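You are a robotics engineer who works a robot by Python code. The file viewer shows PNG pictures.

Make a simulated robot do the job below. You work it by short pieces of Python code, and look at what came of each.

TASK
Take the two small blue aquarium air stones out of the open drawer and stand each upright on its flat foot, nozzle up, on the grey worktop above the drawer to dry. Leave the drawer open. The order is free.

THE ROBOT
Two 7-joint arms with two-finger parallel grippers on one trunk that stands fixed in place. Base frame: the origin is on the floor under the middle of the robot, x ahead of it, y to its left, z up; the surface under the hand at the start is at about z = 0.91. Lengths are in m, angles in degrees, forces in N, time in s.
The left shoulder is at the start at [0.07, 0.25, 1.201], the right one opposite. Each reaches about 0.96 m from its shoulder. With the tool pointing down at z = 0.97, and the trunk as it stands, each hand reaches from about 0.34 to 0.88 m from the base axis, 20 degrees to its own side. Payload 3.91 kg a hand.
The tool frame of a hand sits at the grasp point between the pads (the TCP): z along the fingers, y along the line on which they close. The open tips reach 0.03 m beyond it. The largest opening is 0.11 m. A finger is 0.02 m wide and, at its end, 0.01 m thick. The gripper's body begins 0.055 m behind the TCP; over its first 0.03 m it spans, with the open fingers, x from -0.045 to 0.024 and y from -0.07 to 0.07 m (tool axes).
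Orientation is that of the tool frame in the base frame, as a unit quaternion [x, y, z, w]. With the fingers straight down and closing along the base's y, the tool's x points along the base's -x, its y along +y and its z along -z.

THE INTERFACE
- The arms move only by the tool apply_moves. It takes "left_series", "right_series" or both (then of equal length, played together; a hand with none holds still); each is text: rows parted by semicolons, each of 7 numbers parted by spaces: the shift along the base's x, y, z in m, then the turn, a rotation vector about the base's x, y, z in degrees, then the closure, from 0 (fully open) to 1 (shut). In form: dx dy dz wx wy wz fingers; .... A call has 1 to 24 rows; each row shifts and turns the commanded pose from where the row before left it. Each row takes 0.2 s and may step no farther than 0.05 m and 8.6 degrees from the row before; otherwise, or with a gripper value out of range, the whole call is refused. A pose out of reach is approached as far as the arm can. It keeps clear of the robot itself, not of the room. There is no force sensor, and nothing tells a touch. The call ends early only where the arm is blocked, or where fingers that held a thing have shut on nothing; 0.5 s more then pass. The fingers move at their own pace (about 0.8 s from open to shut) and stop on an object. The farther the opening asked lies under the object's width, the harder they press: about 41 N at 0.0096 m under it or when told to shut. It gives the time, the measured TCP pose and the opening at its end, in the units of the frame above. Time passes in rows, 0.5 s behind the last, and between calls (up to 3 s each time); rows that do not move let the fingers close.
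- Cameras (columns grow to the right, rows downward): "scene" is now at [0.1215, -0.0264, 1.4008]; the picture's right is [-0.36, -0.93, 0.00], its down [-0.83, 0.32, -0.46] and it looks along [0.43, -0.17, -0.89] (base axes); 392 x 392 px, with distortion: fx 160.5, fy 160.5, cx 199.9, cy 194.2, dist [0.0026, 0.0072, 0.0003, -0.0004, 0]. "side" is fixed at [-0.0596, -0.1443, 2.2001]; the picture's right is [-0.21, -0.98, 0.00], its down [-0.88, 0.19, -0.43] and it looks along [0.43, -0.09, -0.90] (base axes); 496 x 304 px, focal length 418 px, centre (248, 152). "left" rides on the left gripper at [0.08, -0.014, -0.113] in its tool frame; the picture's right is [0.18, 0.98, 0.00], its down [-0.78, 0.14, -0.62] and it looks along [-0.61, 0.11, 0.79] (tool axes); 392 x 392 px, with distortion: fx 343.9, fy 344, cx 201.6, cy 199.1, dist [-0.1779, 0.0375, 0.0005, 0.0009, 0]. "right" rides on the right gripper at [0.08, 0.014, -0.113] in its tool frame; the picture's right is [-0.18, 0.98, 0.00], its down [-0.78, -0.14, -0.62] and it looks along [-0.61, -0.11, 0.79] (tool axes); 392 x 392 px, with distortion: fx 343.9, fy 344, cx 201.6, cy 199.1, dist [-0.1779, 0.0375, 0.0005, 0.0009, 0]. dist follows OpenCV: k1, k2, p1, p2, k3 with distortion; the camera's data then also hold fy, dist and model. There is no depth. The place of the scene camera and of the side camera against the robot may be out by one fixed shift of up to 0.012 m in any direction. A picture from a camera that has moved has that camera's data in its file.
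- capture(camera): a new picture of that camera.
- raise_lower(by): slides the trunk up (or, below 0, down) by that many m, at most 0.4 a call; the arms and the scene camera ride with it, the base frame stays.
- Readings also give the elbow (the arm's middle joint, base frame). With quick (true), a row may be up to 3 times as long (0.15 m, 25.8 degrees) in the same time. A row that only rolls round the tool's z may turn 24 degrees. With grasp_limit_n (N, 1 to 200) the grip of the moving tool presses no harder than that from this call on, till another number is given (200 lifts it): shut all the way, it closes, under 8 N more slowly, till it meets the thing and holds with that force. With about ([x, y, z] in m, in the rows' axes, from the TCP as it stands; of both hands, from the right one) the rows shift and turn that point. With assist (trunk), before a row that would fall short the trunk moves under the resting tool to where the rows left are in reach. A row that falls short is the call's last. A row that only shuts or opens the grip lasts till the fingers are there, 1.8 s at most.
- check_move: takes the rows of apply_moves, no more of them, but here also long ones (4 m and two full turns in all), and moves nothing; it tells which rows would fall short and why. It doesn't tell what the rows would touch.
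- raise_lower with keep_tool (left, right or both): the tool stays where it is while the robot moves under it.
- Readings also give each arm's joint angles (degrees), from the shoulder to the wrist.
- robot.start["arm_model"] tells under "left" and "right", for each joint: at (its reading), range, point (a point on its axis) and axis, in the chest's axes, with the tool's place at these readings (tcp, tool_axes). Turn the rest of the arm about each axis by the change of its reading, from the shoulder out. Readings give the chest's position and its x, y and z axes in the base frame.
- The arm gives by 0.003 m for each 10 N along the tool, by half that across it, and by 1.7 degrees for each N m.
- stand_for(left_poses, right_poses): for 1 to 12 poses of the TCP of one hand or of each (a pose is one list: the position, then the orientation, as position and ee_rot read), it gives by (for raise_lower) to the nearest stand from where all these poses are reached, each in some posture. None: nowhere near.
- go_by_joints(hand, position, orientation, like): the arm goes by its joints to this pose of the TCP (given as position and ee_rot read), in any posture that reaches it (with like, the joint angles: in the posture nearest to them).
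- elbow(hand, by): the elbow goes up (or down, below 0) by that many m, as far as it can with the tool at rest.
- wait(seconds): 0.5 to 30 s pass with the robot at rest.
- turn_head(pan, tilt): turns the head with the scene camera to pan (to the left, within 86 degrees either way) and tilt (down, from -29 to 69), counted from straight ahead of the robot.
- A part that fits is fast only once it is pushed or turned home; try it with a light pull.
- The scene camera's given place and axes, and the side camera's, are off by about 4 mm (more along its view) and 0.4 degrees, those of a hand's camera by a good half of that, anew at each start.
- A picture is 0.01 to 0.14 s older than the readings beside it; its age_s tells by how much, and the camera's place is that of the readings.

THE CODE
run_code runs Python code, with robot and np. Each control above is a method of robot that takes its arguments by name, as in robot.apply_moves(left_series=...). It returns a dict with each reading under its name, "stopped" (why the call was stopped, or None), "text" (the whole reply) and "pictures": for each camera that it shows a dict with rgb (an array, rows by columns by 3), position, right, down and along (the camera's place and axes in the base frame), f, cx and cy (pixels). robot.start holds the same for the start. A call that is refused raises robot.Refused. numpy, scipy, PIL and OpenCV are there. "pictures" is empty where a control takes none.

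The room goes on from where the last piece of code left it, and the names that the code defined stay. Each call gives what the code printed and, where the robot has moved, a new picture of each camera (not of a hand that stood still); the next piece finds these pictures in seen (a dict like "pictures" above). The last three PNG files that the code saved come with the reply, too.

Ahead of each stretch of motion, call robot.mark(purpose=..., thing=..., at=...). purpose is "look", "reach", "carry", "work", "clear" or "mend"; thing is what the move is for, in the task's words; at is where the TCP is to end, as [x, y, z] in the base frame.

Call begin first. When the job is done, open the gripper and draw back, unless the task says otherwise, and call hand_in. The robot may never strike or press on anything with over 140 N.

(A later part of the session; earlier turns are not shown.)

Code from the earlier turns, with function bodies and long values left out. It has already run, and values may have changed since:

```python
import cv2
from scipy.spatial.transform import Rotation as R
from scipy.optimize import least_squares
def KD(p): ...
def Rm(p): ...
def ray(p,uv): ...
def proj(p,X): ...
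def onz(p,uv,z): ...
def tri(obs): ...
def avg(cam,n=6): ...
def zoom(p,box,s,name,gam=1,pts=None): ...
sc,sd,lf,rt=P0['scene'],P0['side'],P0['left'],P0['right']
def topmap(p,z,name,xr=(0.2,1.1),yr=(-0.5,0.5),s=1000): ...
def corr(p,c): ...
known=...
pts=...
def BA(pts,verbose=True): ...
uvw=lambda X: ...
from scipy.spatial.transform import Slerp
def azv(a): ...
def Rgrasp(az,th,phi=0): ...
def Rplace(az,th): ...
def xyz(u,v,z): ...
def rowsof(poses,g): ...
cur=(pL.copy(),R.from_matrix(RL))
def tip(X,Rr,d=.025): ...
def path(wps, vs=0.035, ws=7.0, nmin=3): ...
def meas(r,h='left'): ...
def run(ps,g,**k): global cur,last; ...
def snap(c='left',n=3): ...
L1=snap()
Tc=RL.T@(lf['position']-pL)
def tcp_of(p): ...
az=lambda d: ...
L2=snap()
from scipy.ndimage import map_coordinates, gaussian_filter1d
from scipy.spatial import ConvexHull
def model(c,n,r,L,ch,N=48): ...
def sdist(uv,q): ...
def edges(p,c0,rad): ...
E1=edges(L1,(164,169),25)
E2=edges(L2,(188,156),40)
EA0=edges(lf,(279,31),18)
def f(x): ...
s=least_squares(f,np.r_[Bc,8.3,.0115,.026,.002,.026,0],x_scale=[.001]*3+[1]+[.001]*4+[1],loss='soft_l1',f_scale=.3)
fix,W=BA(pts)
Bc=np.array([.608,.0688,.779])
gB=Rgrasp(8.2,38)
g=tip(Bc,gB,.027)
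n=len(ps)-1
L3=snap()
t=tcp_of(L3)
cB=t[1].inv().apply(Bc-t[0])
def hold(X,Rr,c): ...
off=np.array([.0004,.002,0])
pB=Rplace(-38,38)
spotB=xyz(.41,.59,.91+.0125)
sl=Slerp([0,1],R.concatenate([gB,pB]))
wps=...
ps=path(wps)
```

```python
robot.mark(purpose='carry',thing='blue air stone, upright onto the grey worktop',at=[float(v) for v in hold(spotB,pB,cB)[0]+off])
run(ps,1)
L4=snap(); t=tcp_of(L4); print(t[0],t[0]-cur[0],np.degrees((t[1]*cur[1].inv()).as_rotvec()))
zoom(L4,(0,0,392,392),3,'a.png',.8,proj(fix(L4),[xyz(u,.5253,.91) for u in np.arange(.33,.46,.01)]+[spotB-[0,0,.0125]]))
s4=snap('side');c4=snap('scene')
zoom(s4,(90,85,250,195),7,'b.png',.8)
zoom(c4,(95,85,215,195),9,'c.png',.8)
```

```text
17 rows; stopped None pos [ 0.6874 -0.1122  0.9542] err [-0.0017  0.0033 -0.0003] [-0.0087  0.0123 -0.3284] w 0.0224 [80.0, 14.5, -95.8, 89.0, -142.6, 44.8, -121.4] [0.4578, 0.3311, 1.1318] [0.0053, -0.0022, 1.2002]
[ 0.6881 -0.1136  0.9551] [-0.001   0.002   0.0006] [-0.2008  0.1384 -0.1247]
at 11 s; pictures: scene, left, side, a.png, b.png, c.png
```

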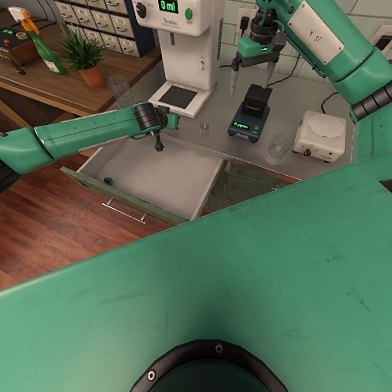

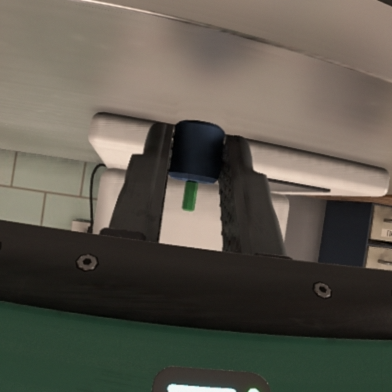

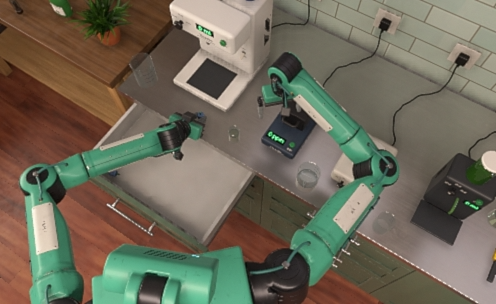

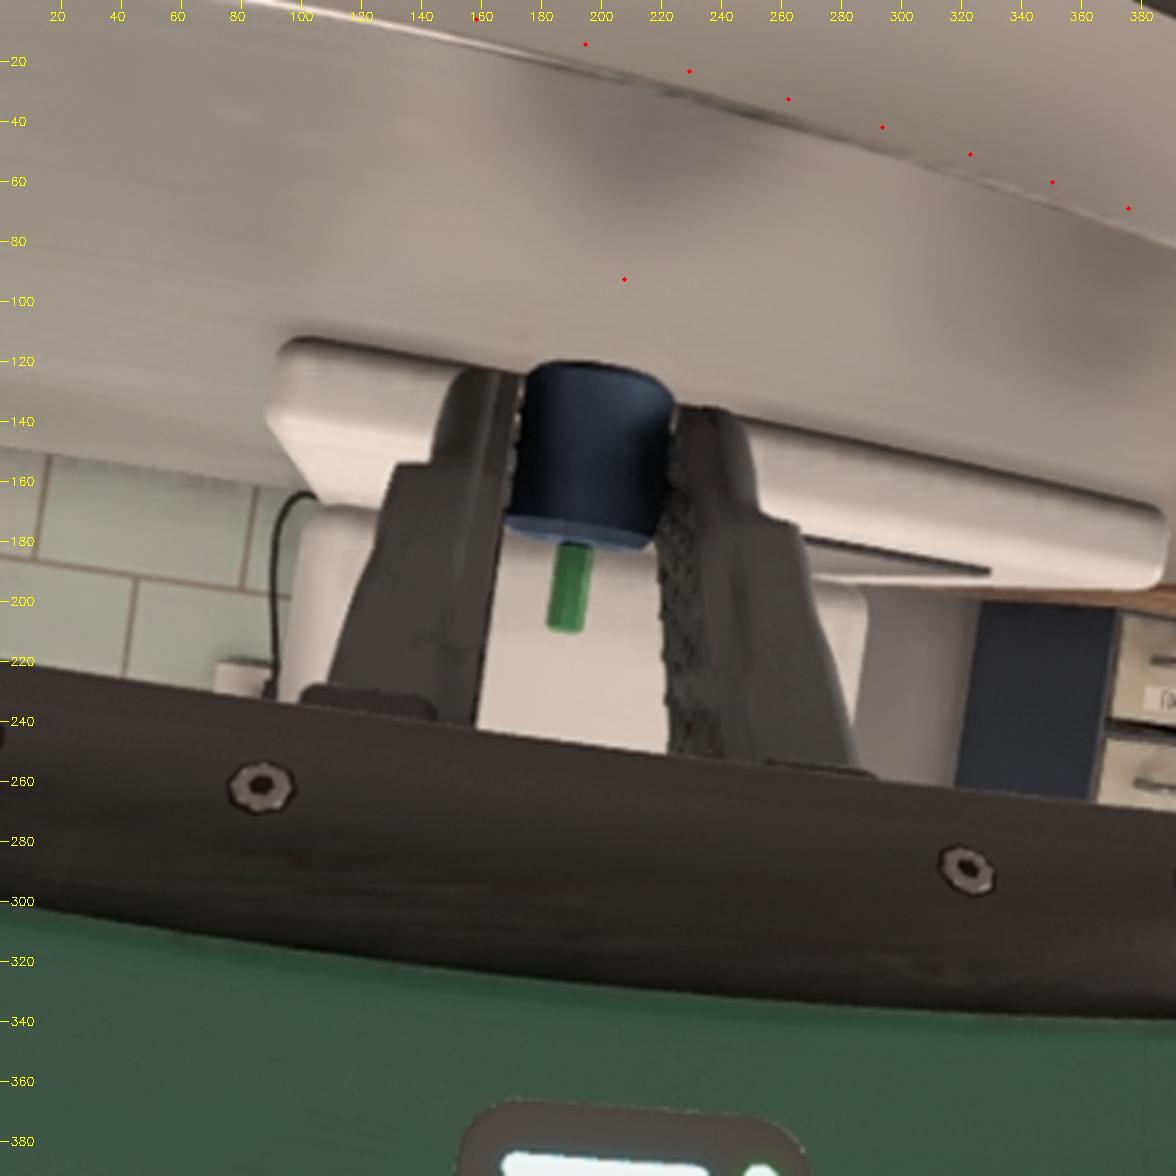

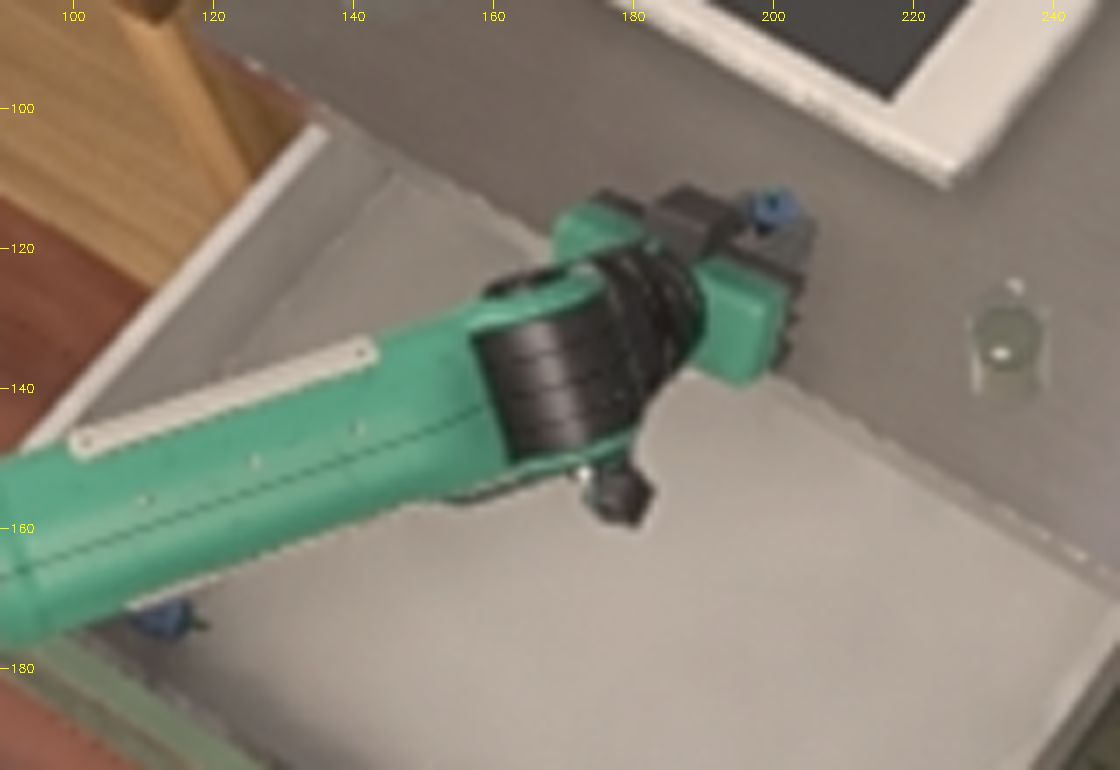

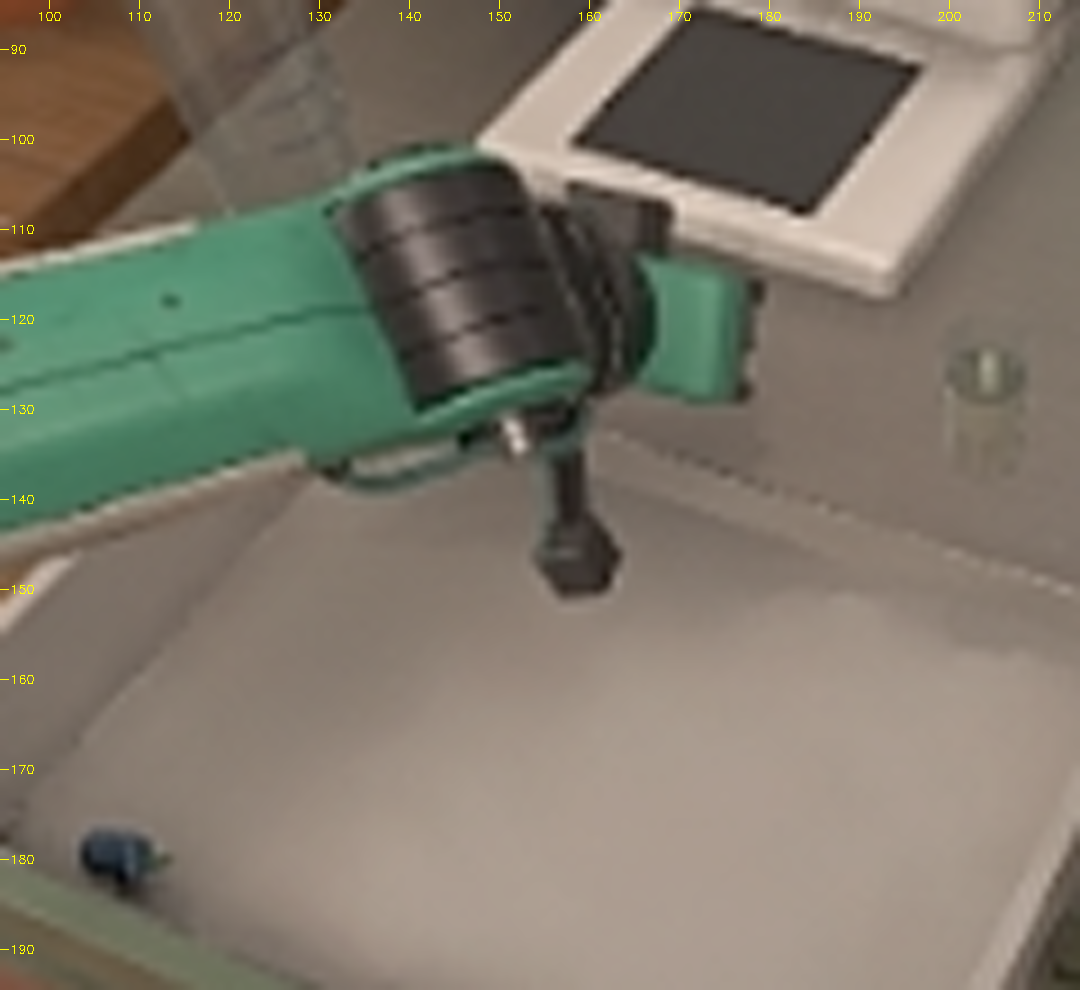

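```python
for z in (.91,.912,.914,.916):
    print(z,[float(uvw(onz(fix(p),uv,z))[1].round(4)) for p,uv in [(L4,(120,7)),(L4,(160,16)),(L4,(200,26)),(L4,(260,41.5)),(L4,(340,66)),(lf,(101,166)),(lf,(139,204)),(lf,(180,244))]])
print('stone centre',t[0]+t[1].apply(cB))
zoom(L4,(140,0,300,130),7,'a.png',.9)
zoom(lf,(90,150,190,250),10,'b.png',.9,[(101,166),(139,204),(180,244)])
```

```text
0.91 [0.5302, 0.5305, 0.5309, 0.5308, 0.5309, 0.5248, 0.5252, 0.5253]
0.912 [0.5265, 0.5268, 0.5272, 0.527, 0.5272, 0.5235, 0.5239, 0.524]
0.914 [0.5228, 0.5231, 0.5234, 0.5233, 0.5234, 0.5222, 0.5226, 0.5227]
0.916 [0.5191, 0.5193, 0.5197, 0.5195, 0.5197, 0.5209, 0.5213, 0.5214]
stone centre [ 0.7056 -0.1274  0.9381]
at 11 s; pictures: a.png, b.png
```

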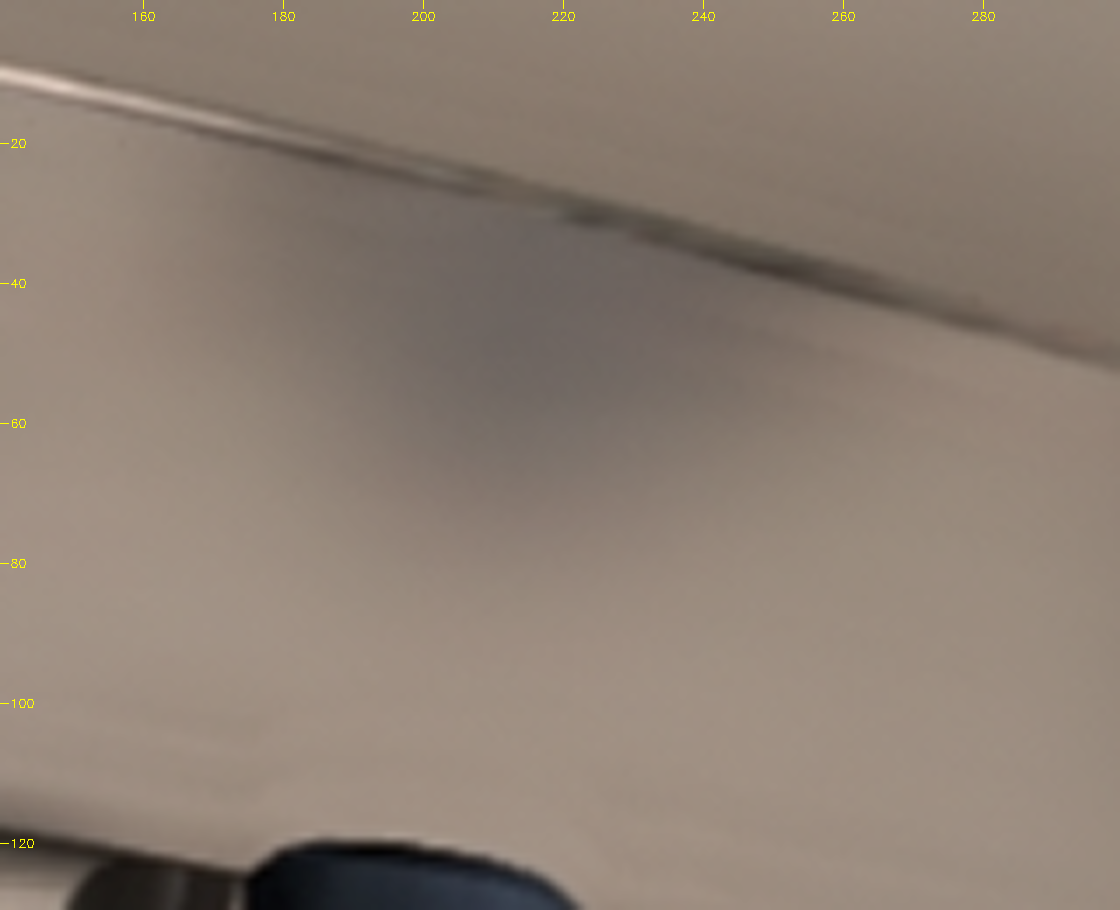

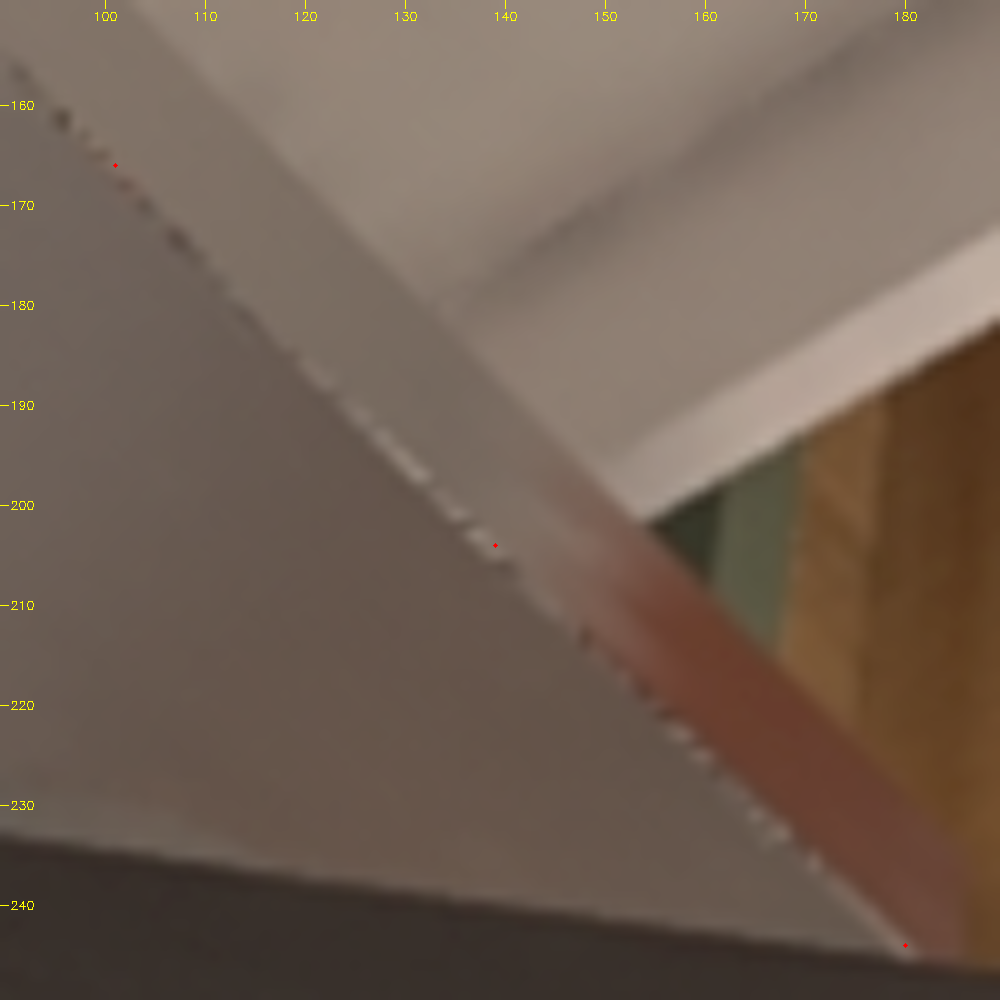

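```python
robot.mark(purpose='carry',thing='blue air stone, upright onto the grey worktop',at=[float(v) for v in t[0]-[0,0,.0125]])
run(path([cur,(cur[0]-[0,0,.0125],cur[1])],vs=.01),1)
L5=snap(); t=tcp_of(L5); print(t[0],t[0]-cur[0],np.degrees((t[1]*cur[1].inv()).as_rotvec()),t[0]+t[1].apply(cB))
zoom(L5,(110,30,290,230),5,'a.png',.8,proj(fix(L5),[xyz(u,.5238,.9137) for u in np.arange(.33,.46,.01)]))
```

```text
3 rows; stopped None pos [ 0.687  -0.1139  0.9432] err [-0.0021  0.0016  0.0012] [-0.0873  0.0924 -0.1001] w 0.0224 [78.9, 14.2, -96.0, 88.4, -143.9, 44.3, -120.9] [0.4568, 0.3296, 1.1276] [0.0052, -0.0023, 1.2002]
[ 0.6877 -0.1138  0.9419] [-0.0014  0.0017 -0.    ] [-0.0638  0.0753 -0.1542] [ 0.7052 -0.1276  0.9249]
at 12 s; pictures: scene, left, side, a.png
```

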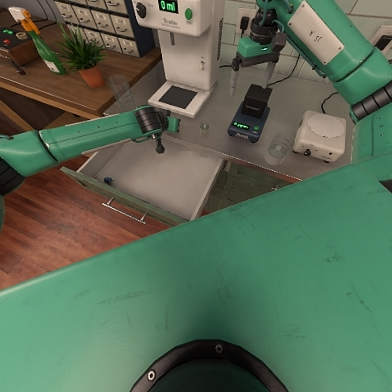

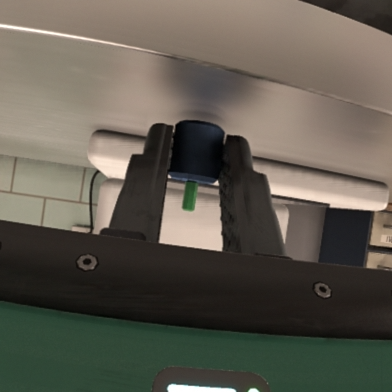

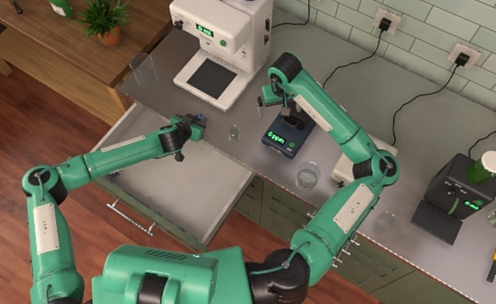

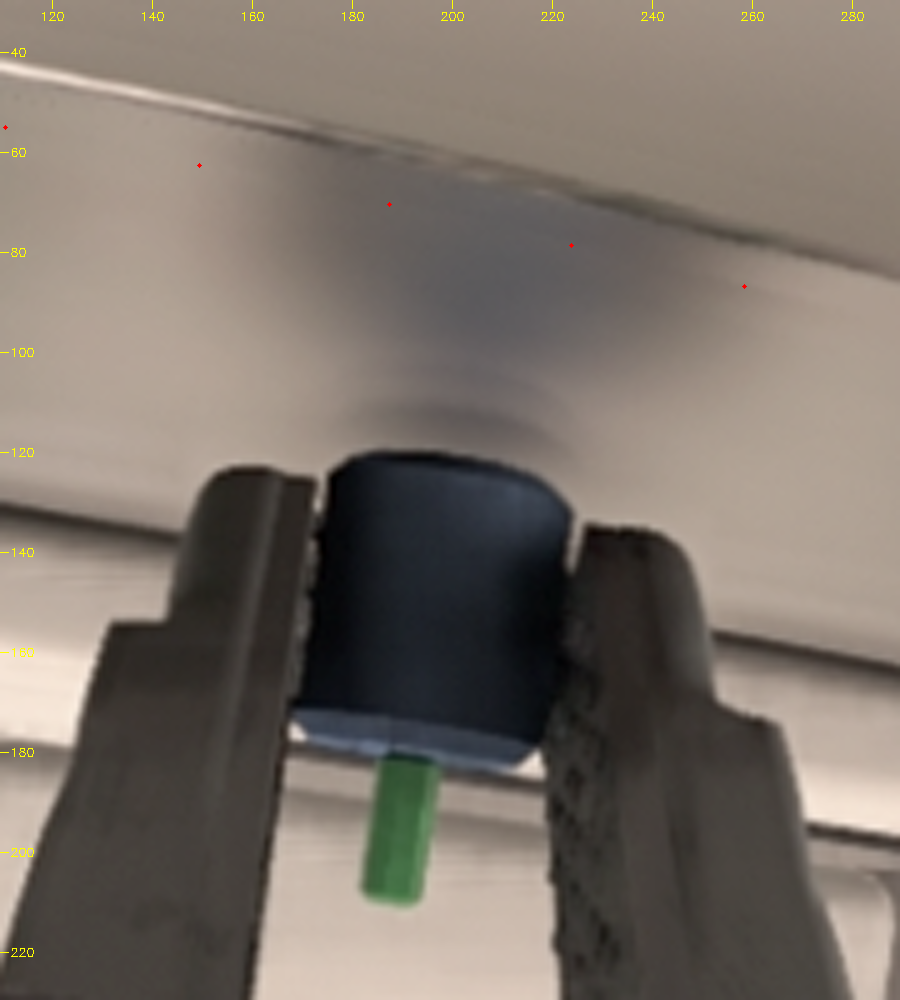

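```python
L5b=snap(); print(np.abs(L5b['rgb'].astype(float)-L5['rgb']).mean(),L5b['position'],L5['position'],L4['position'])
zoom(L5b,(0,0,392,260),3.5,'a.png',.8)
zoom(L4,(0,0,392,260),3.5,'b.png',.8)
for z in (.906,.908,.91,.912,.914):
    print(z,[float(uvw(onz(fix(p),uv,z))[1].round(4)) for p,uv in [(L4,(200,26)),(L5b,(200,64)),(L5b,(120,46)),(L4,(120,114)),(L5b,(120,131.5)),(sd,(200,100)),(sc,(170,111.3))]])
```

```text
0.5024121893655421 [ 0.5697 -0.0389  0.9483] [ 0.5697 -0.0389  0.9483] [ 0.5701 -0.0387  0.9614]
0.906 [0.5384, 0.5364, 0.5354, 0.6896, 0.6852, 0.6565, 0.6681]
0.908 [0.5346, 0.5316, 0.5306, 0.6802, 0.6731, 0.6556, 0.6658]
0.91 [0.5309, 0.5267, 0.5258, 0.6709, 0.661, 0.6547, 0.6634]
0.912 [0.5272, 0.5219, 0.521, 0.6616, 0.6489, 0.6537, 0.6611]
0.914 [0.5234, 0.517, 0.5162, 0.6523, 0.6368, 0.6528, 0.6588]
at 12 s; pictures: a.png, b.png
```

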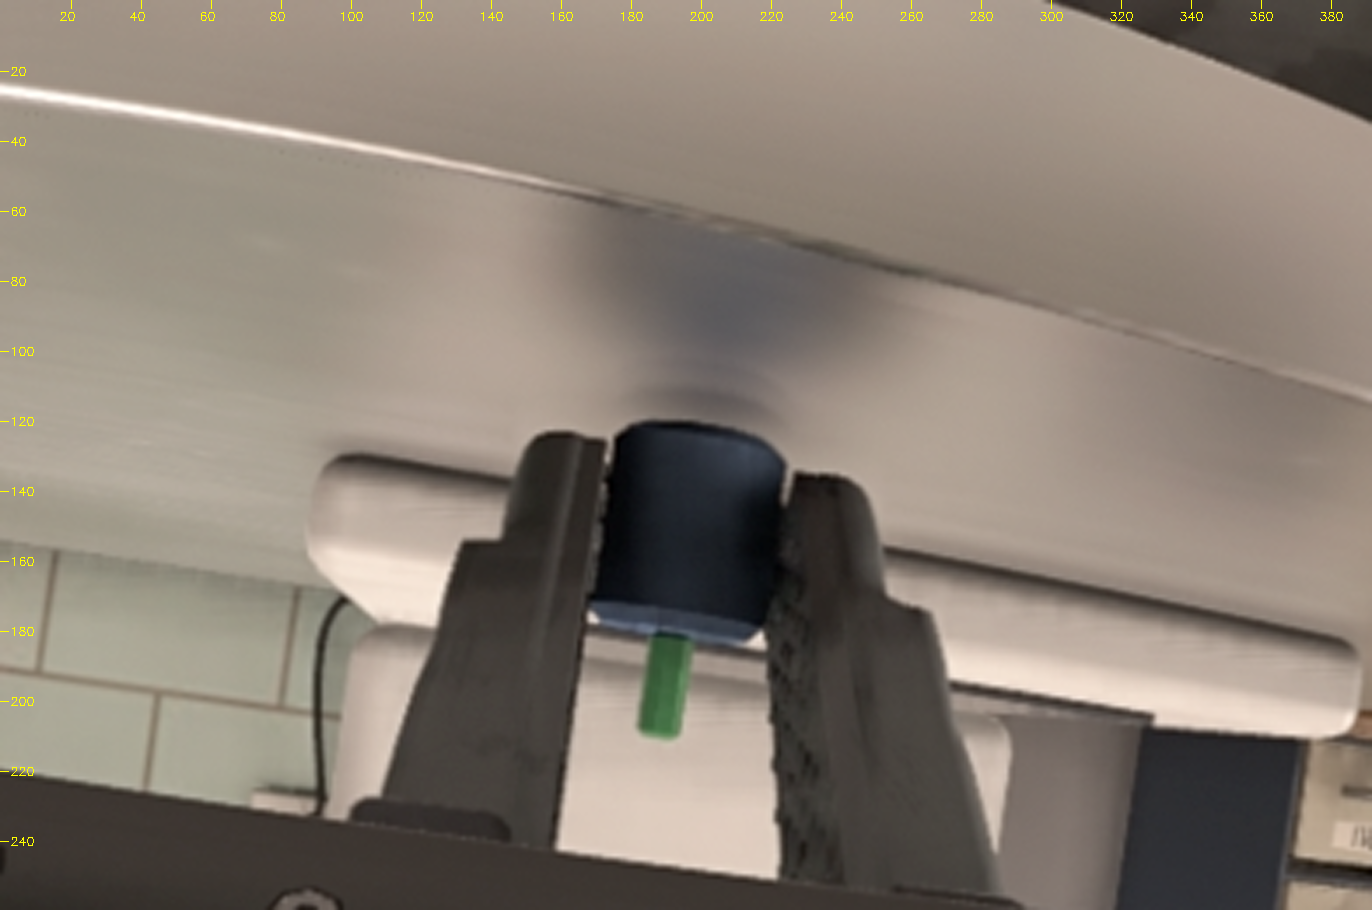

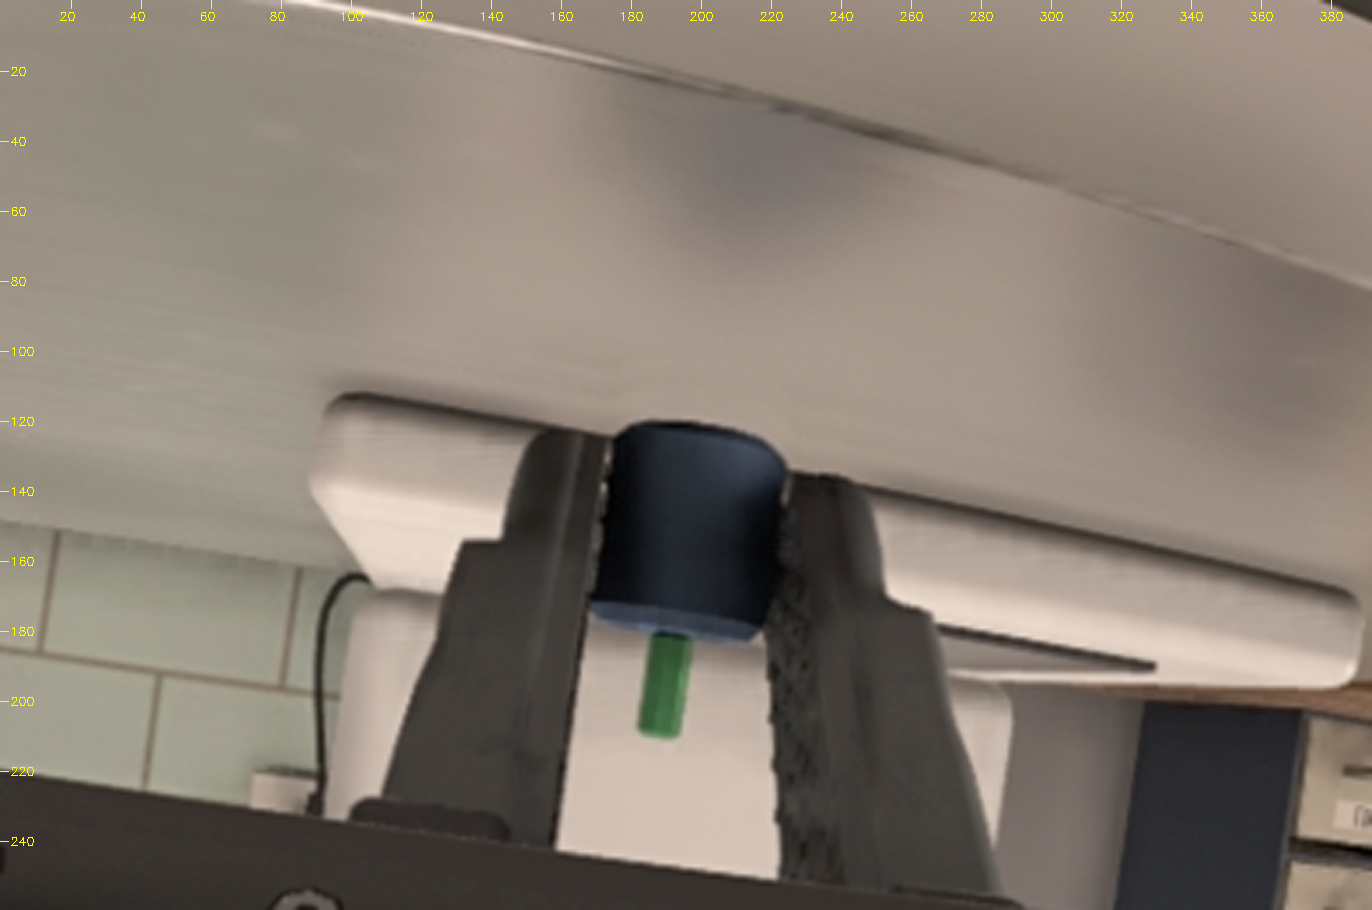

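```python
robot.mark(purpose='carry',thing='blue air stone, upright onto the grey worktop',at=[float(v) for v in t[0]-[0,0,.003]])
run([cur,(cur[0]-[0,0,.0032],cur[1])],1)
L6=snap(); t=tcp_of(L6); print(t[0],t[0]+t[1].apply(cB))
zoom(L6,(110,30,290,230),5,'a.png',.8)
robot.mark(purpose='clear',thing='blue air stone standing on the worktop',at=[float(v) for v in t[0]])
run([cur,cur],.64)
L7=snap(); zoom(L7,(110,30,290,230),5,'b.png',.8)
def f(x):
    c=np.array([x[0],x[1],.779]);M=model(c,azv(x[2]),x[3],x[4],.0015)
    return np.r_[sdist(proj(fix(lf),M),EA0),(proj(fix(lf),c+azv(x[2])*.027)[0]-(263.7,16.7))*3]
s=least_squares(f,[.631,.228,-117,.0115,.025],x_scale=[.001,.001,1,.001,.001],loss='soft_l1',f_scale=.3);print(s.x,uvw(np.r_[s.x[:2],.779]))
print('floor/wall',[uvw(onz(fix(p),uv,.7675)) for p,uv in[(lf,(327,62.5)),(lf,(295,0)),(L1,(264,70)),(L1,(340,220))]])
print('wall top',[uvw(onz(fix(p),uv,.848)) for p,uv in[(lf,(347.5,81))]],uvw(W['fi']))
```

```text
1 rows; stopped None pos [ 0.6875 -0.1131  0.9384] err [-0.0016  0.0024 -0.0004] [-0.0873  0.0924 -0.1001] w 0.0224 [78.7, 14.2, -96.1, 88.1, -144.1, 44.0, -121.0] [0.4558, 0.3303, 1.1216] [0.0053, -0.0023, 1.2002]
[ 0.6883 -0.1141  0.9401] [ 0.7058 -0.1279  0.9231]
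1 rows; stopped None pos [ 0.688  -0.1128  0.94  ] err [-0.0011  0.0027  0.0012] [ 0.091   0.14   -0.1663] w 0.0396 [78.7, 14.2, -96.1, 88.2, -144.1, 44.1, -120.9] [0.4558, 0.3303, 1.1216] [0.0052, -0.0023, 1.2002]
[   0.6316    0.2269 -118.9824    0.0109    0.0251] [0.6071 0.2862 0.779 ]
floor/wall [array([0.6829, 0.2486, 0.7675]), array([0.5876, 0.2489, 0.7675]), array([0.4326, 0.2471, 0.7675]), array([0.6032, 0.2439, 0.7675])]
wall top [array([0.6811, 0.2484, 0.848 ])] [0.7256 0.2358 0.8741]
at 14 s; pictures: scene, left, side, a.png, b.png
```

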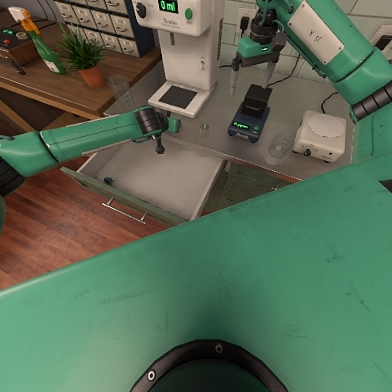

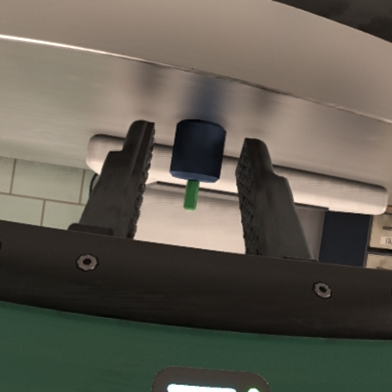

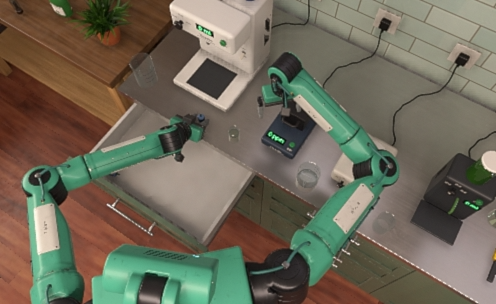

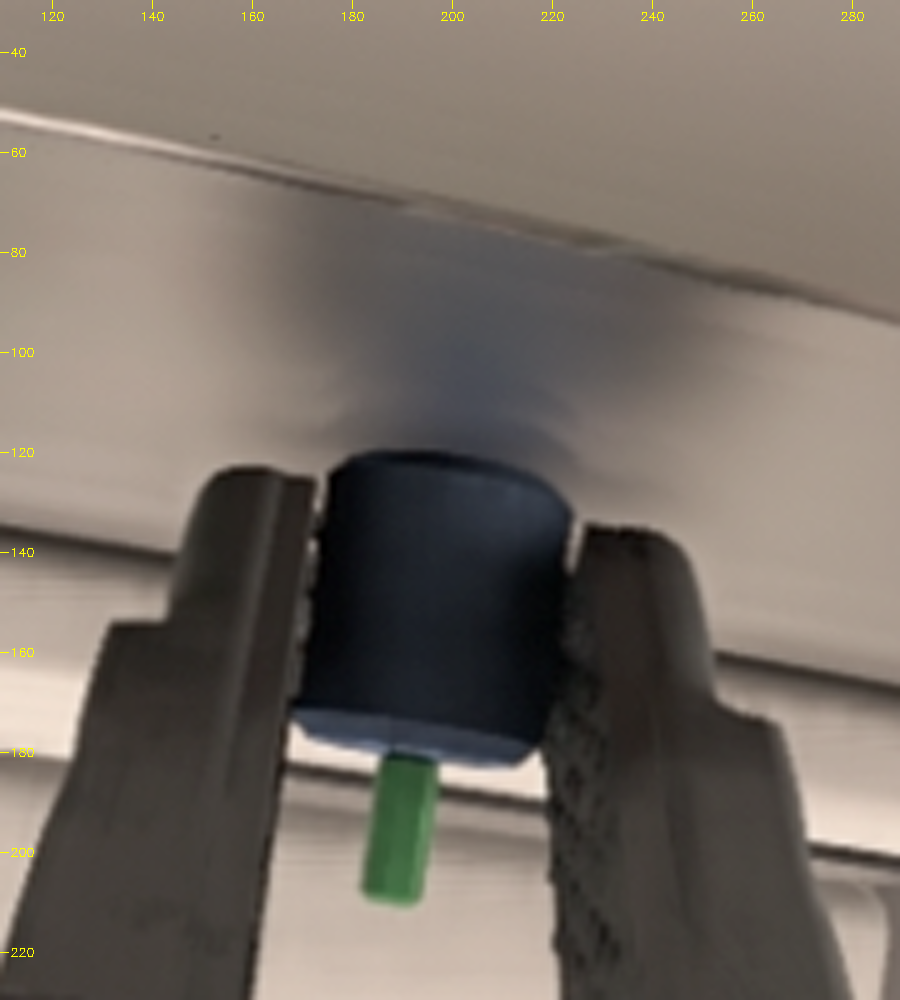

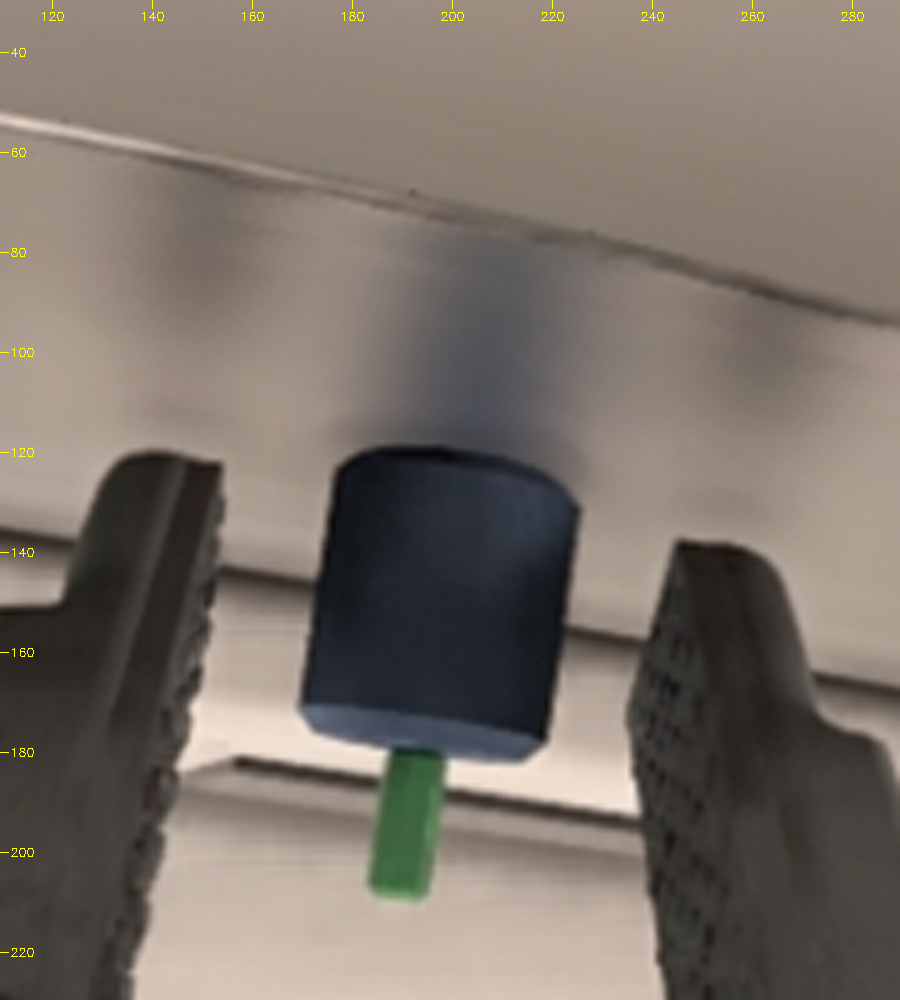

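```python
FL=R.from_euler('z',180,degrees=True)
Ac=np.array([.6314,.2272,.779]); azA=-118
gA=Rgrasp(azA,39,-11)*FL
def grid(xr,yr,zr,n=7): return np.array([[x,y,z] for x in np.linspace(*xr,n) for y in np.linspace(*yr,n) for z in np.linspace(*zr,n)])
def parts(w):
    fg=np.vstack([grid((-.01,.01),(w/2,w/2+.007),(0,.03),3),grid((-.01,.01),(w/2,w/2+.0105),(0,.026),3),grid((-.011,.011),(w/2,w/2+.018),(-.055,.004),4)])
    return {'finger':np.vstack([fg,fg*[1,-1,1]]),'body':grid((-.045,.024),(-.06,.06),(-.115,-.055),12),'cam':grid((.06,.11),(-.035,.005),(-.145,-.1),4),'wrist':grid((-.05,.05),(-.05,.05),(-.24,-.115),4)}
obs={'floor':((.1,.7),(.23,.7),(.7,.7675)),'wall':((.1,.695),(.236,.2487),(.7,.848)),'front':((.08,.726),(.219,.236),(.7,.876)),'side':((.681,.695),(.236,.7),(.7,.848)),'top':((-.5,.76),(.525,1.2),(.87,.91)),
 'B':((.397,.421),(.578,.602),(.91,.95)),'beaker':((.63,.72),(.58,.68),(.91,1.04)),'mach':((.35,.61),(.655,1),(.91,.95))}
def clear(ps,w):
    out={}
    for p,r_ in ps:
        for k,G in parts(w).items():
            X=p+off+r_.apply(G);U=uvw(X.T).T
            for o,b in obs.items():
                b=np.array(b);d=np.maximum(b[:,0]-U,U-b[:,1]);d=(np.linalg.norm(np.maximum(d,0),axis=1)+np.minimum(d.max(1),0)).min()
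                out[k,o]=min(out.get((k,o),9),d)
    return {k:round(float(v),4) for k,v in out.items() if v<.03}
off=np.array([0,.002,.0003])
cA=np.array([0,0,0.]);
def cin(th,s1,dep,flip):
    t=np.radians(th); x=-.01+s1*np.cos(t)+dep*np.sin(t); z=.03+s1*np.sin(t)-dep*np.cos(t); return np.array([-x if flip else x,0,z])
cA=cin(39,.0068,.006,True);print(cA)
G=hold(Ac,gA,cA); pre=(G[0]+xyz(-.012,.012,.045),gA)
print(clear(path([pre,G],vs=.01),.035))
sl=Slerp([0,1],R.concatenate([cur[1],gA]))
w1=(cur[0]+xyz(-.004,-.035,.03),cur[1])
wps=[cur,w1,hold(xyz(.46,.47,.965),sl(.3),cA),hold(xyz(.56,.345,.905),sl(.8),cA),pre]
ps=path(wps);print(len(ps),clear(ps,.04))
pA=Rplace(-60,39)*FL; spotA=xyz(.51,.585,.9222)
print(robot.check_move(left_series=rowsof(wps+[G,pre,hold(Ac+[0,-.05,.14],gA,cA),hold(spotA+[0,0,.03],pA,cA),hold(spotA,pA,cA)],.6))['text'])
print(clear([hold(spotA,pA,cA)],.04))
```

```text
[0.0009 0.     0.0296]
{('finger', 'floor'): 0.0009, ('finger', 'wall'): 0.0108, ('finger', 'front'): 0.0235, ('body', 'wall'): 0.0096, ('body', 'front'): 0.017}
19 {('finger', 'wall'): 0.0204, ('finger', 'top'): 0.0027, ('finger', 'B'): 0.0062}
every row is in reach
{('finger', 'top'): 0.0035}
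at 14 s; pictures: scene, side
```

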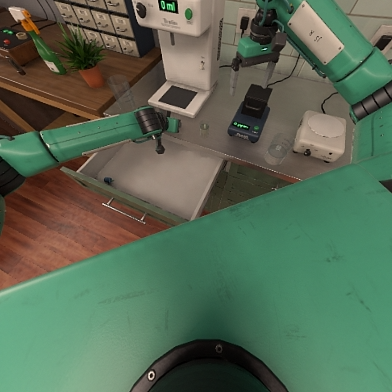

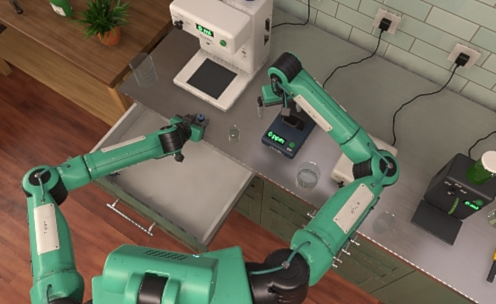

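```python
robot.mark(purpose='clear',thing='blue air stone standing on the worktop',at=[float(v) for v in w1[0]+off])
run(path([cur,w1]),.64)
robot.mark(purpose='reach',thing='blue air stone by the drawer front',at=[float(v) for v in G[0]+off])
run(path([cur]+wps[2:]),.68)
L8=snap(); t=tcp_of(L8); print(t[0],t[0]-cur[0],np.degrees((t[1]*cur[1].inv()).as_rotvec()))
zoom(L8,(150,20,280,150),7,'a.png',.7,proj(fix(L8),np.vstack([model(Ac,azv(azA),.0115,.025,.0015,16),Ac+azv(azA)*.027])))
s8=snap('side');c8=snap('scene')
zoom(s8,(50,100,220,230),6,'b.png',.8)
zoom(c8,(50,100,190,220),8,'c.png',.8)
```

```text
3 rows; stopped None pos [ 0.6589 -0.0909  0.9707] err [-0.0027  0.0027  0.0019] [ 0.0575  0.0426 -0.1499] w 0.0396 [80.9, 18.8, -95.2, 97.1, -143.6, 48.3, -119.2] [0.4478, 0.3609, 1.14] [0.005, -0.002, 1.2002]
17 rows; stopped None pos [0.6247 0.1938 0.8471] err [-0.0023  0.0035  0.0002] [0.0141 0.0503 0.0223] w 0.0366 [78.9, 22.9, -105.3, 87.0, -123.7, 102.8, -53.0] [0.4374, 0.3849, 1.1222] [0.0055, -0.0008, 1.2025]
[0.6271 0.1933 0.8468] [ 0.0001  0.003  -0.    ] [0.0001 0.0153 0.2775]
at 18 s; pictures: scene, left, side, a.png, b.png, c.png
```

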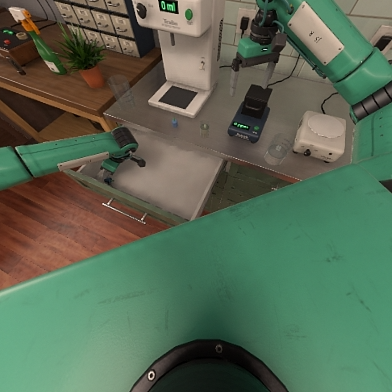

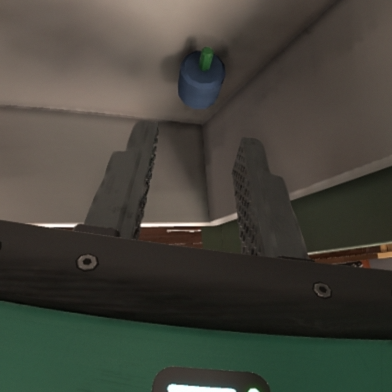

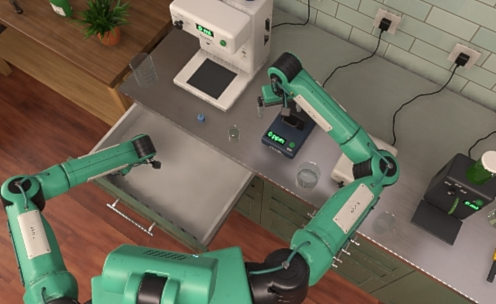

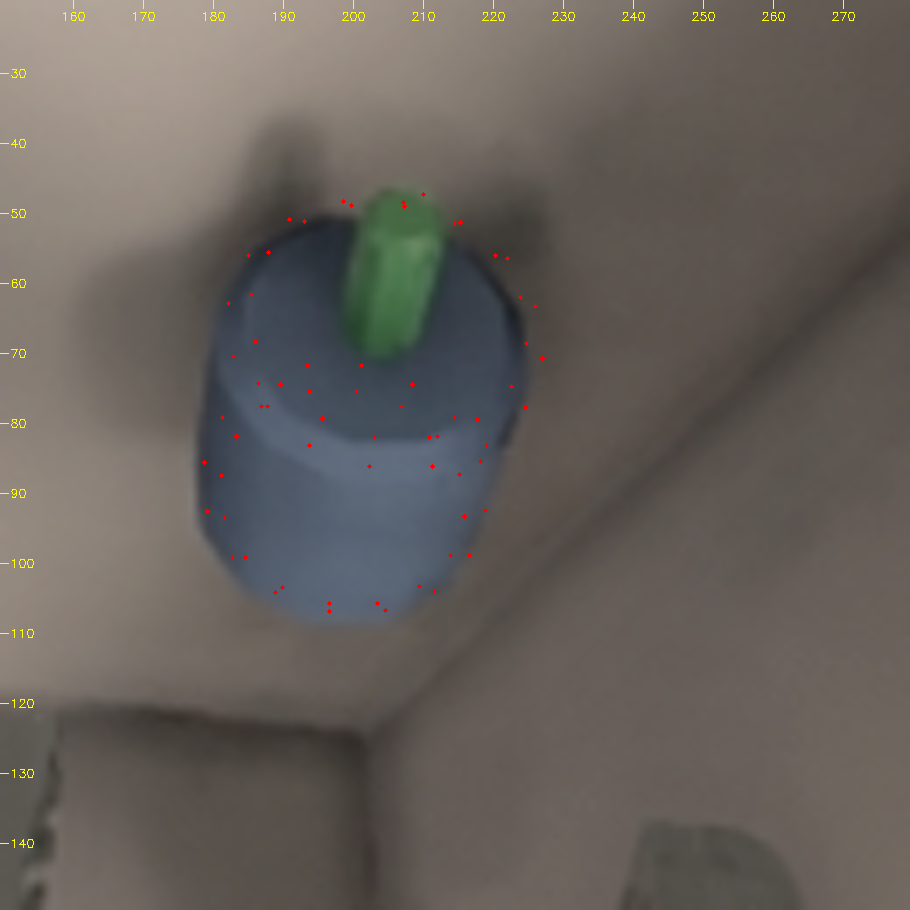

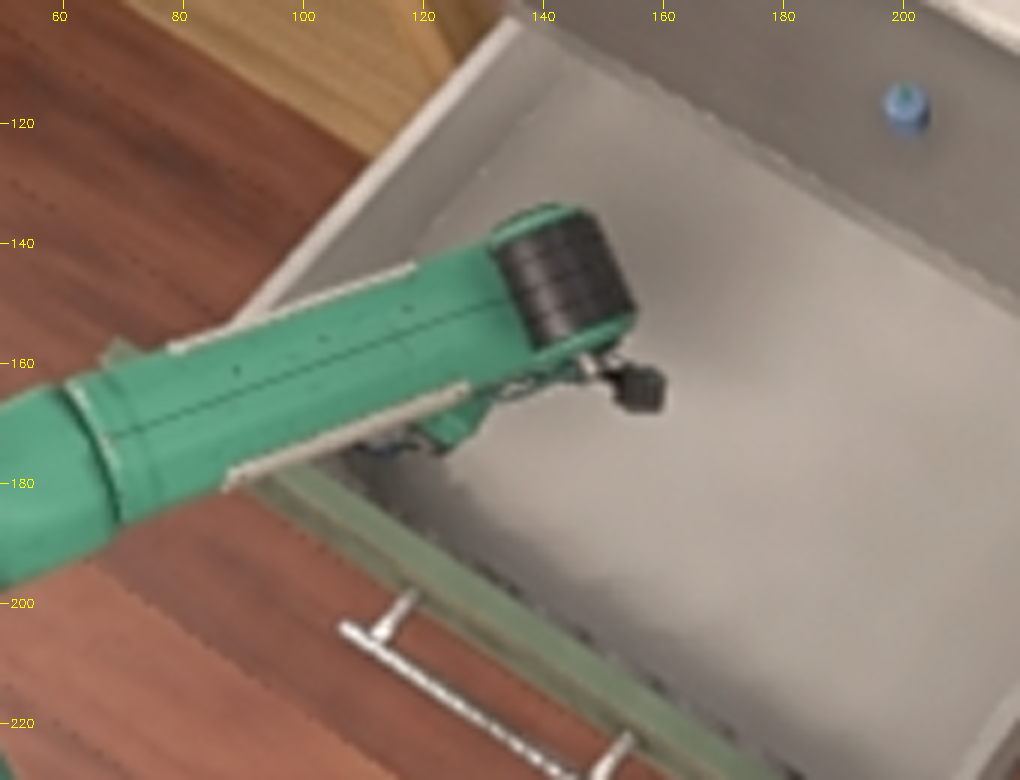

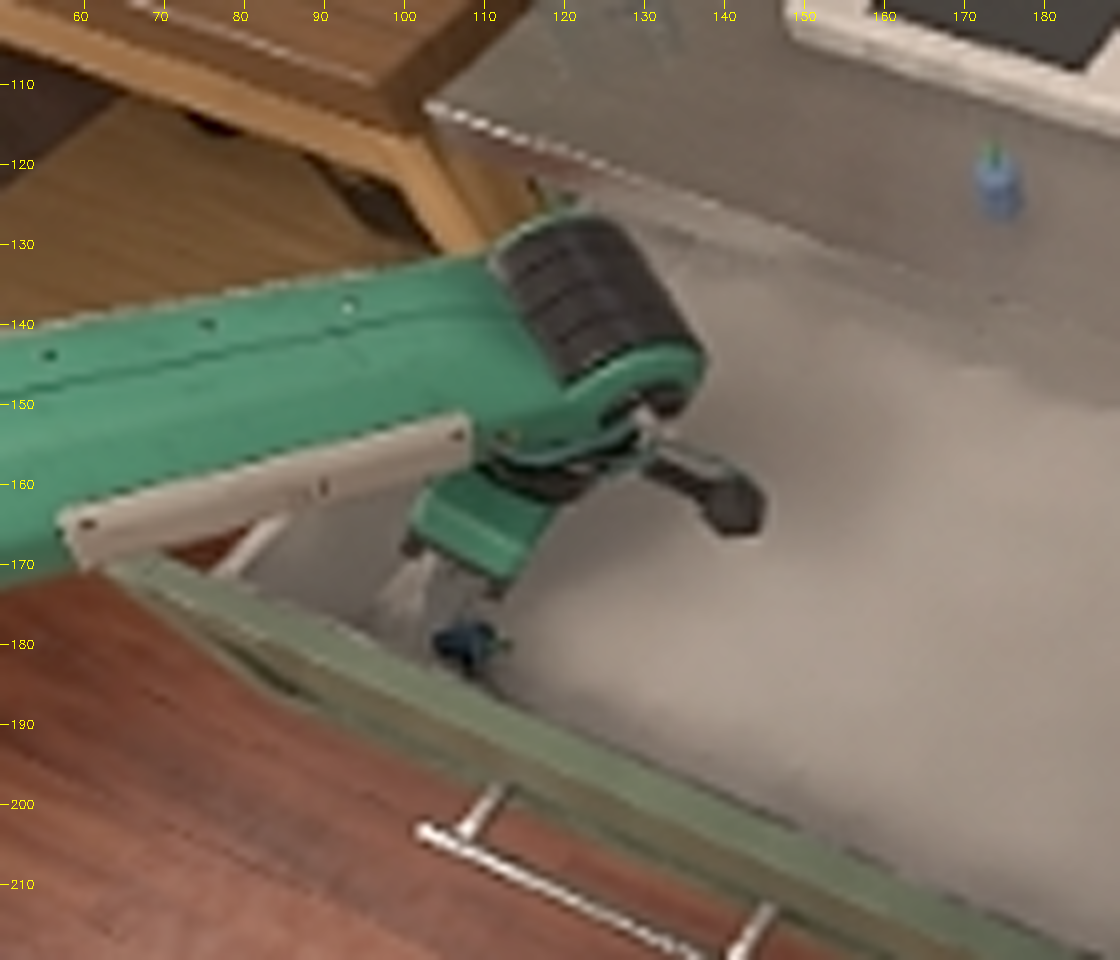

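```python
E8=np.array([(197,50.3),(190,52),(185,56),(181,63),(179.5,72),(177.7,85),(178,94),(182,100.5),(188,105.5),(195,108.7),(202,108.8),(208,106.5),(213,102),(217,95),(221,85),(224.5,75),(224.5,66),(221,59),(216,55)])
def f(x):
    c=x[:3];n=azv(x[3]);M=model(c,n,x[4],.0255,.0017)
    return np.r_[sdist(proj(fix(lf),M),EA0)*.4,(proj(fix(lf),c+n*x[5])[0]-(263.7,16.7)),sdist(proj(fix(L8),M),E8),(proj(fix(L8),c+n*x[5])[0]-(207,50.8))*3]
s=least_squares(f,[*Ac,-118,.0115,.027],x_scale=[.001]*3+[1,.001,.001],loss='soft_l1',f_scale=.5);print(s.x,s.fun[-21:])
print(uvw(tri([(fix(lf),(327,62.5)),(fix(L8),(202,124.5))])[0]),uvw(tri([(fix(lf),(347.5,81)),(fix(L8),(211,222.5))])[0]))
for z in (.848,): print([uvw(onz(fix(L8),uv,z)) for uv in [(211,222.5),(300,191),(390,160)]])
print([uvw(onz(fix(L8),uv,.7675)) for uv in [(202,124.5),(240,88),(278,54)]])
zoom(L8,(150,100,392,290),4,'a.png',.7)
```

```text
[   0.632     0.2265    0.7802 -117.1896    0.0113    0.0255] [-0.3104  0.2869  0.0615  0.1431  0.3282  0.4887  0.3335 -0.171  -0.0903
  0.6349  0.6134  0.0501 -0.6214 -0.3666  0.1457  0.1855  0.0976  0.142
 -0.4497  0.1937  0.0343]
[0.6827 0.2488 0.7681] [0.683  0.248  0.8445]
[array([0.661 , 0.2596, 0.848 ]), array([0.575 , 0.2591, 0.848 ]), array([0.5303, 0.257 , 0.848 ])]
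[array([0.684 , 0.2484, 0.7675]), array([0.6261, 0.2488, 0.7675]), array([0.5869, 0.2481, 0.7675])]
at 18 s; pictures: a.png
```

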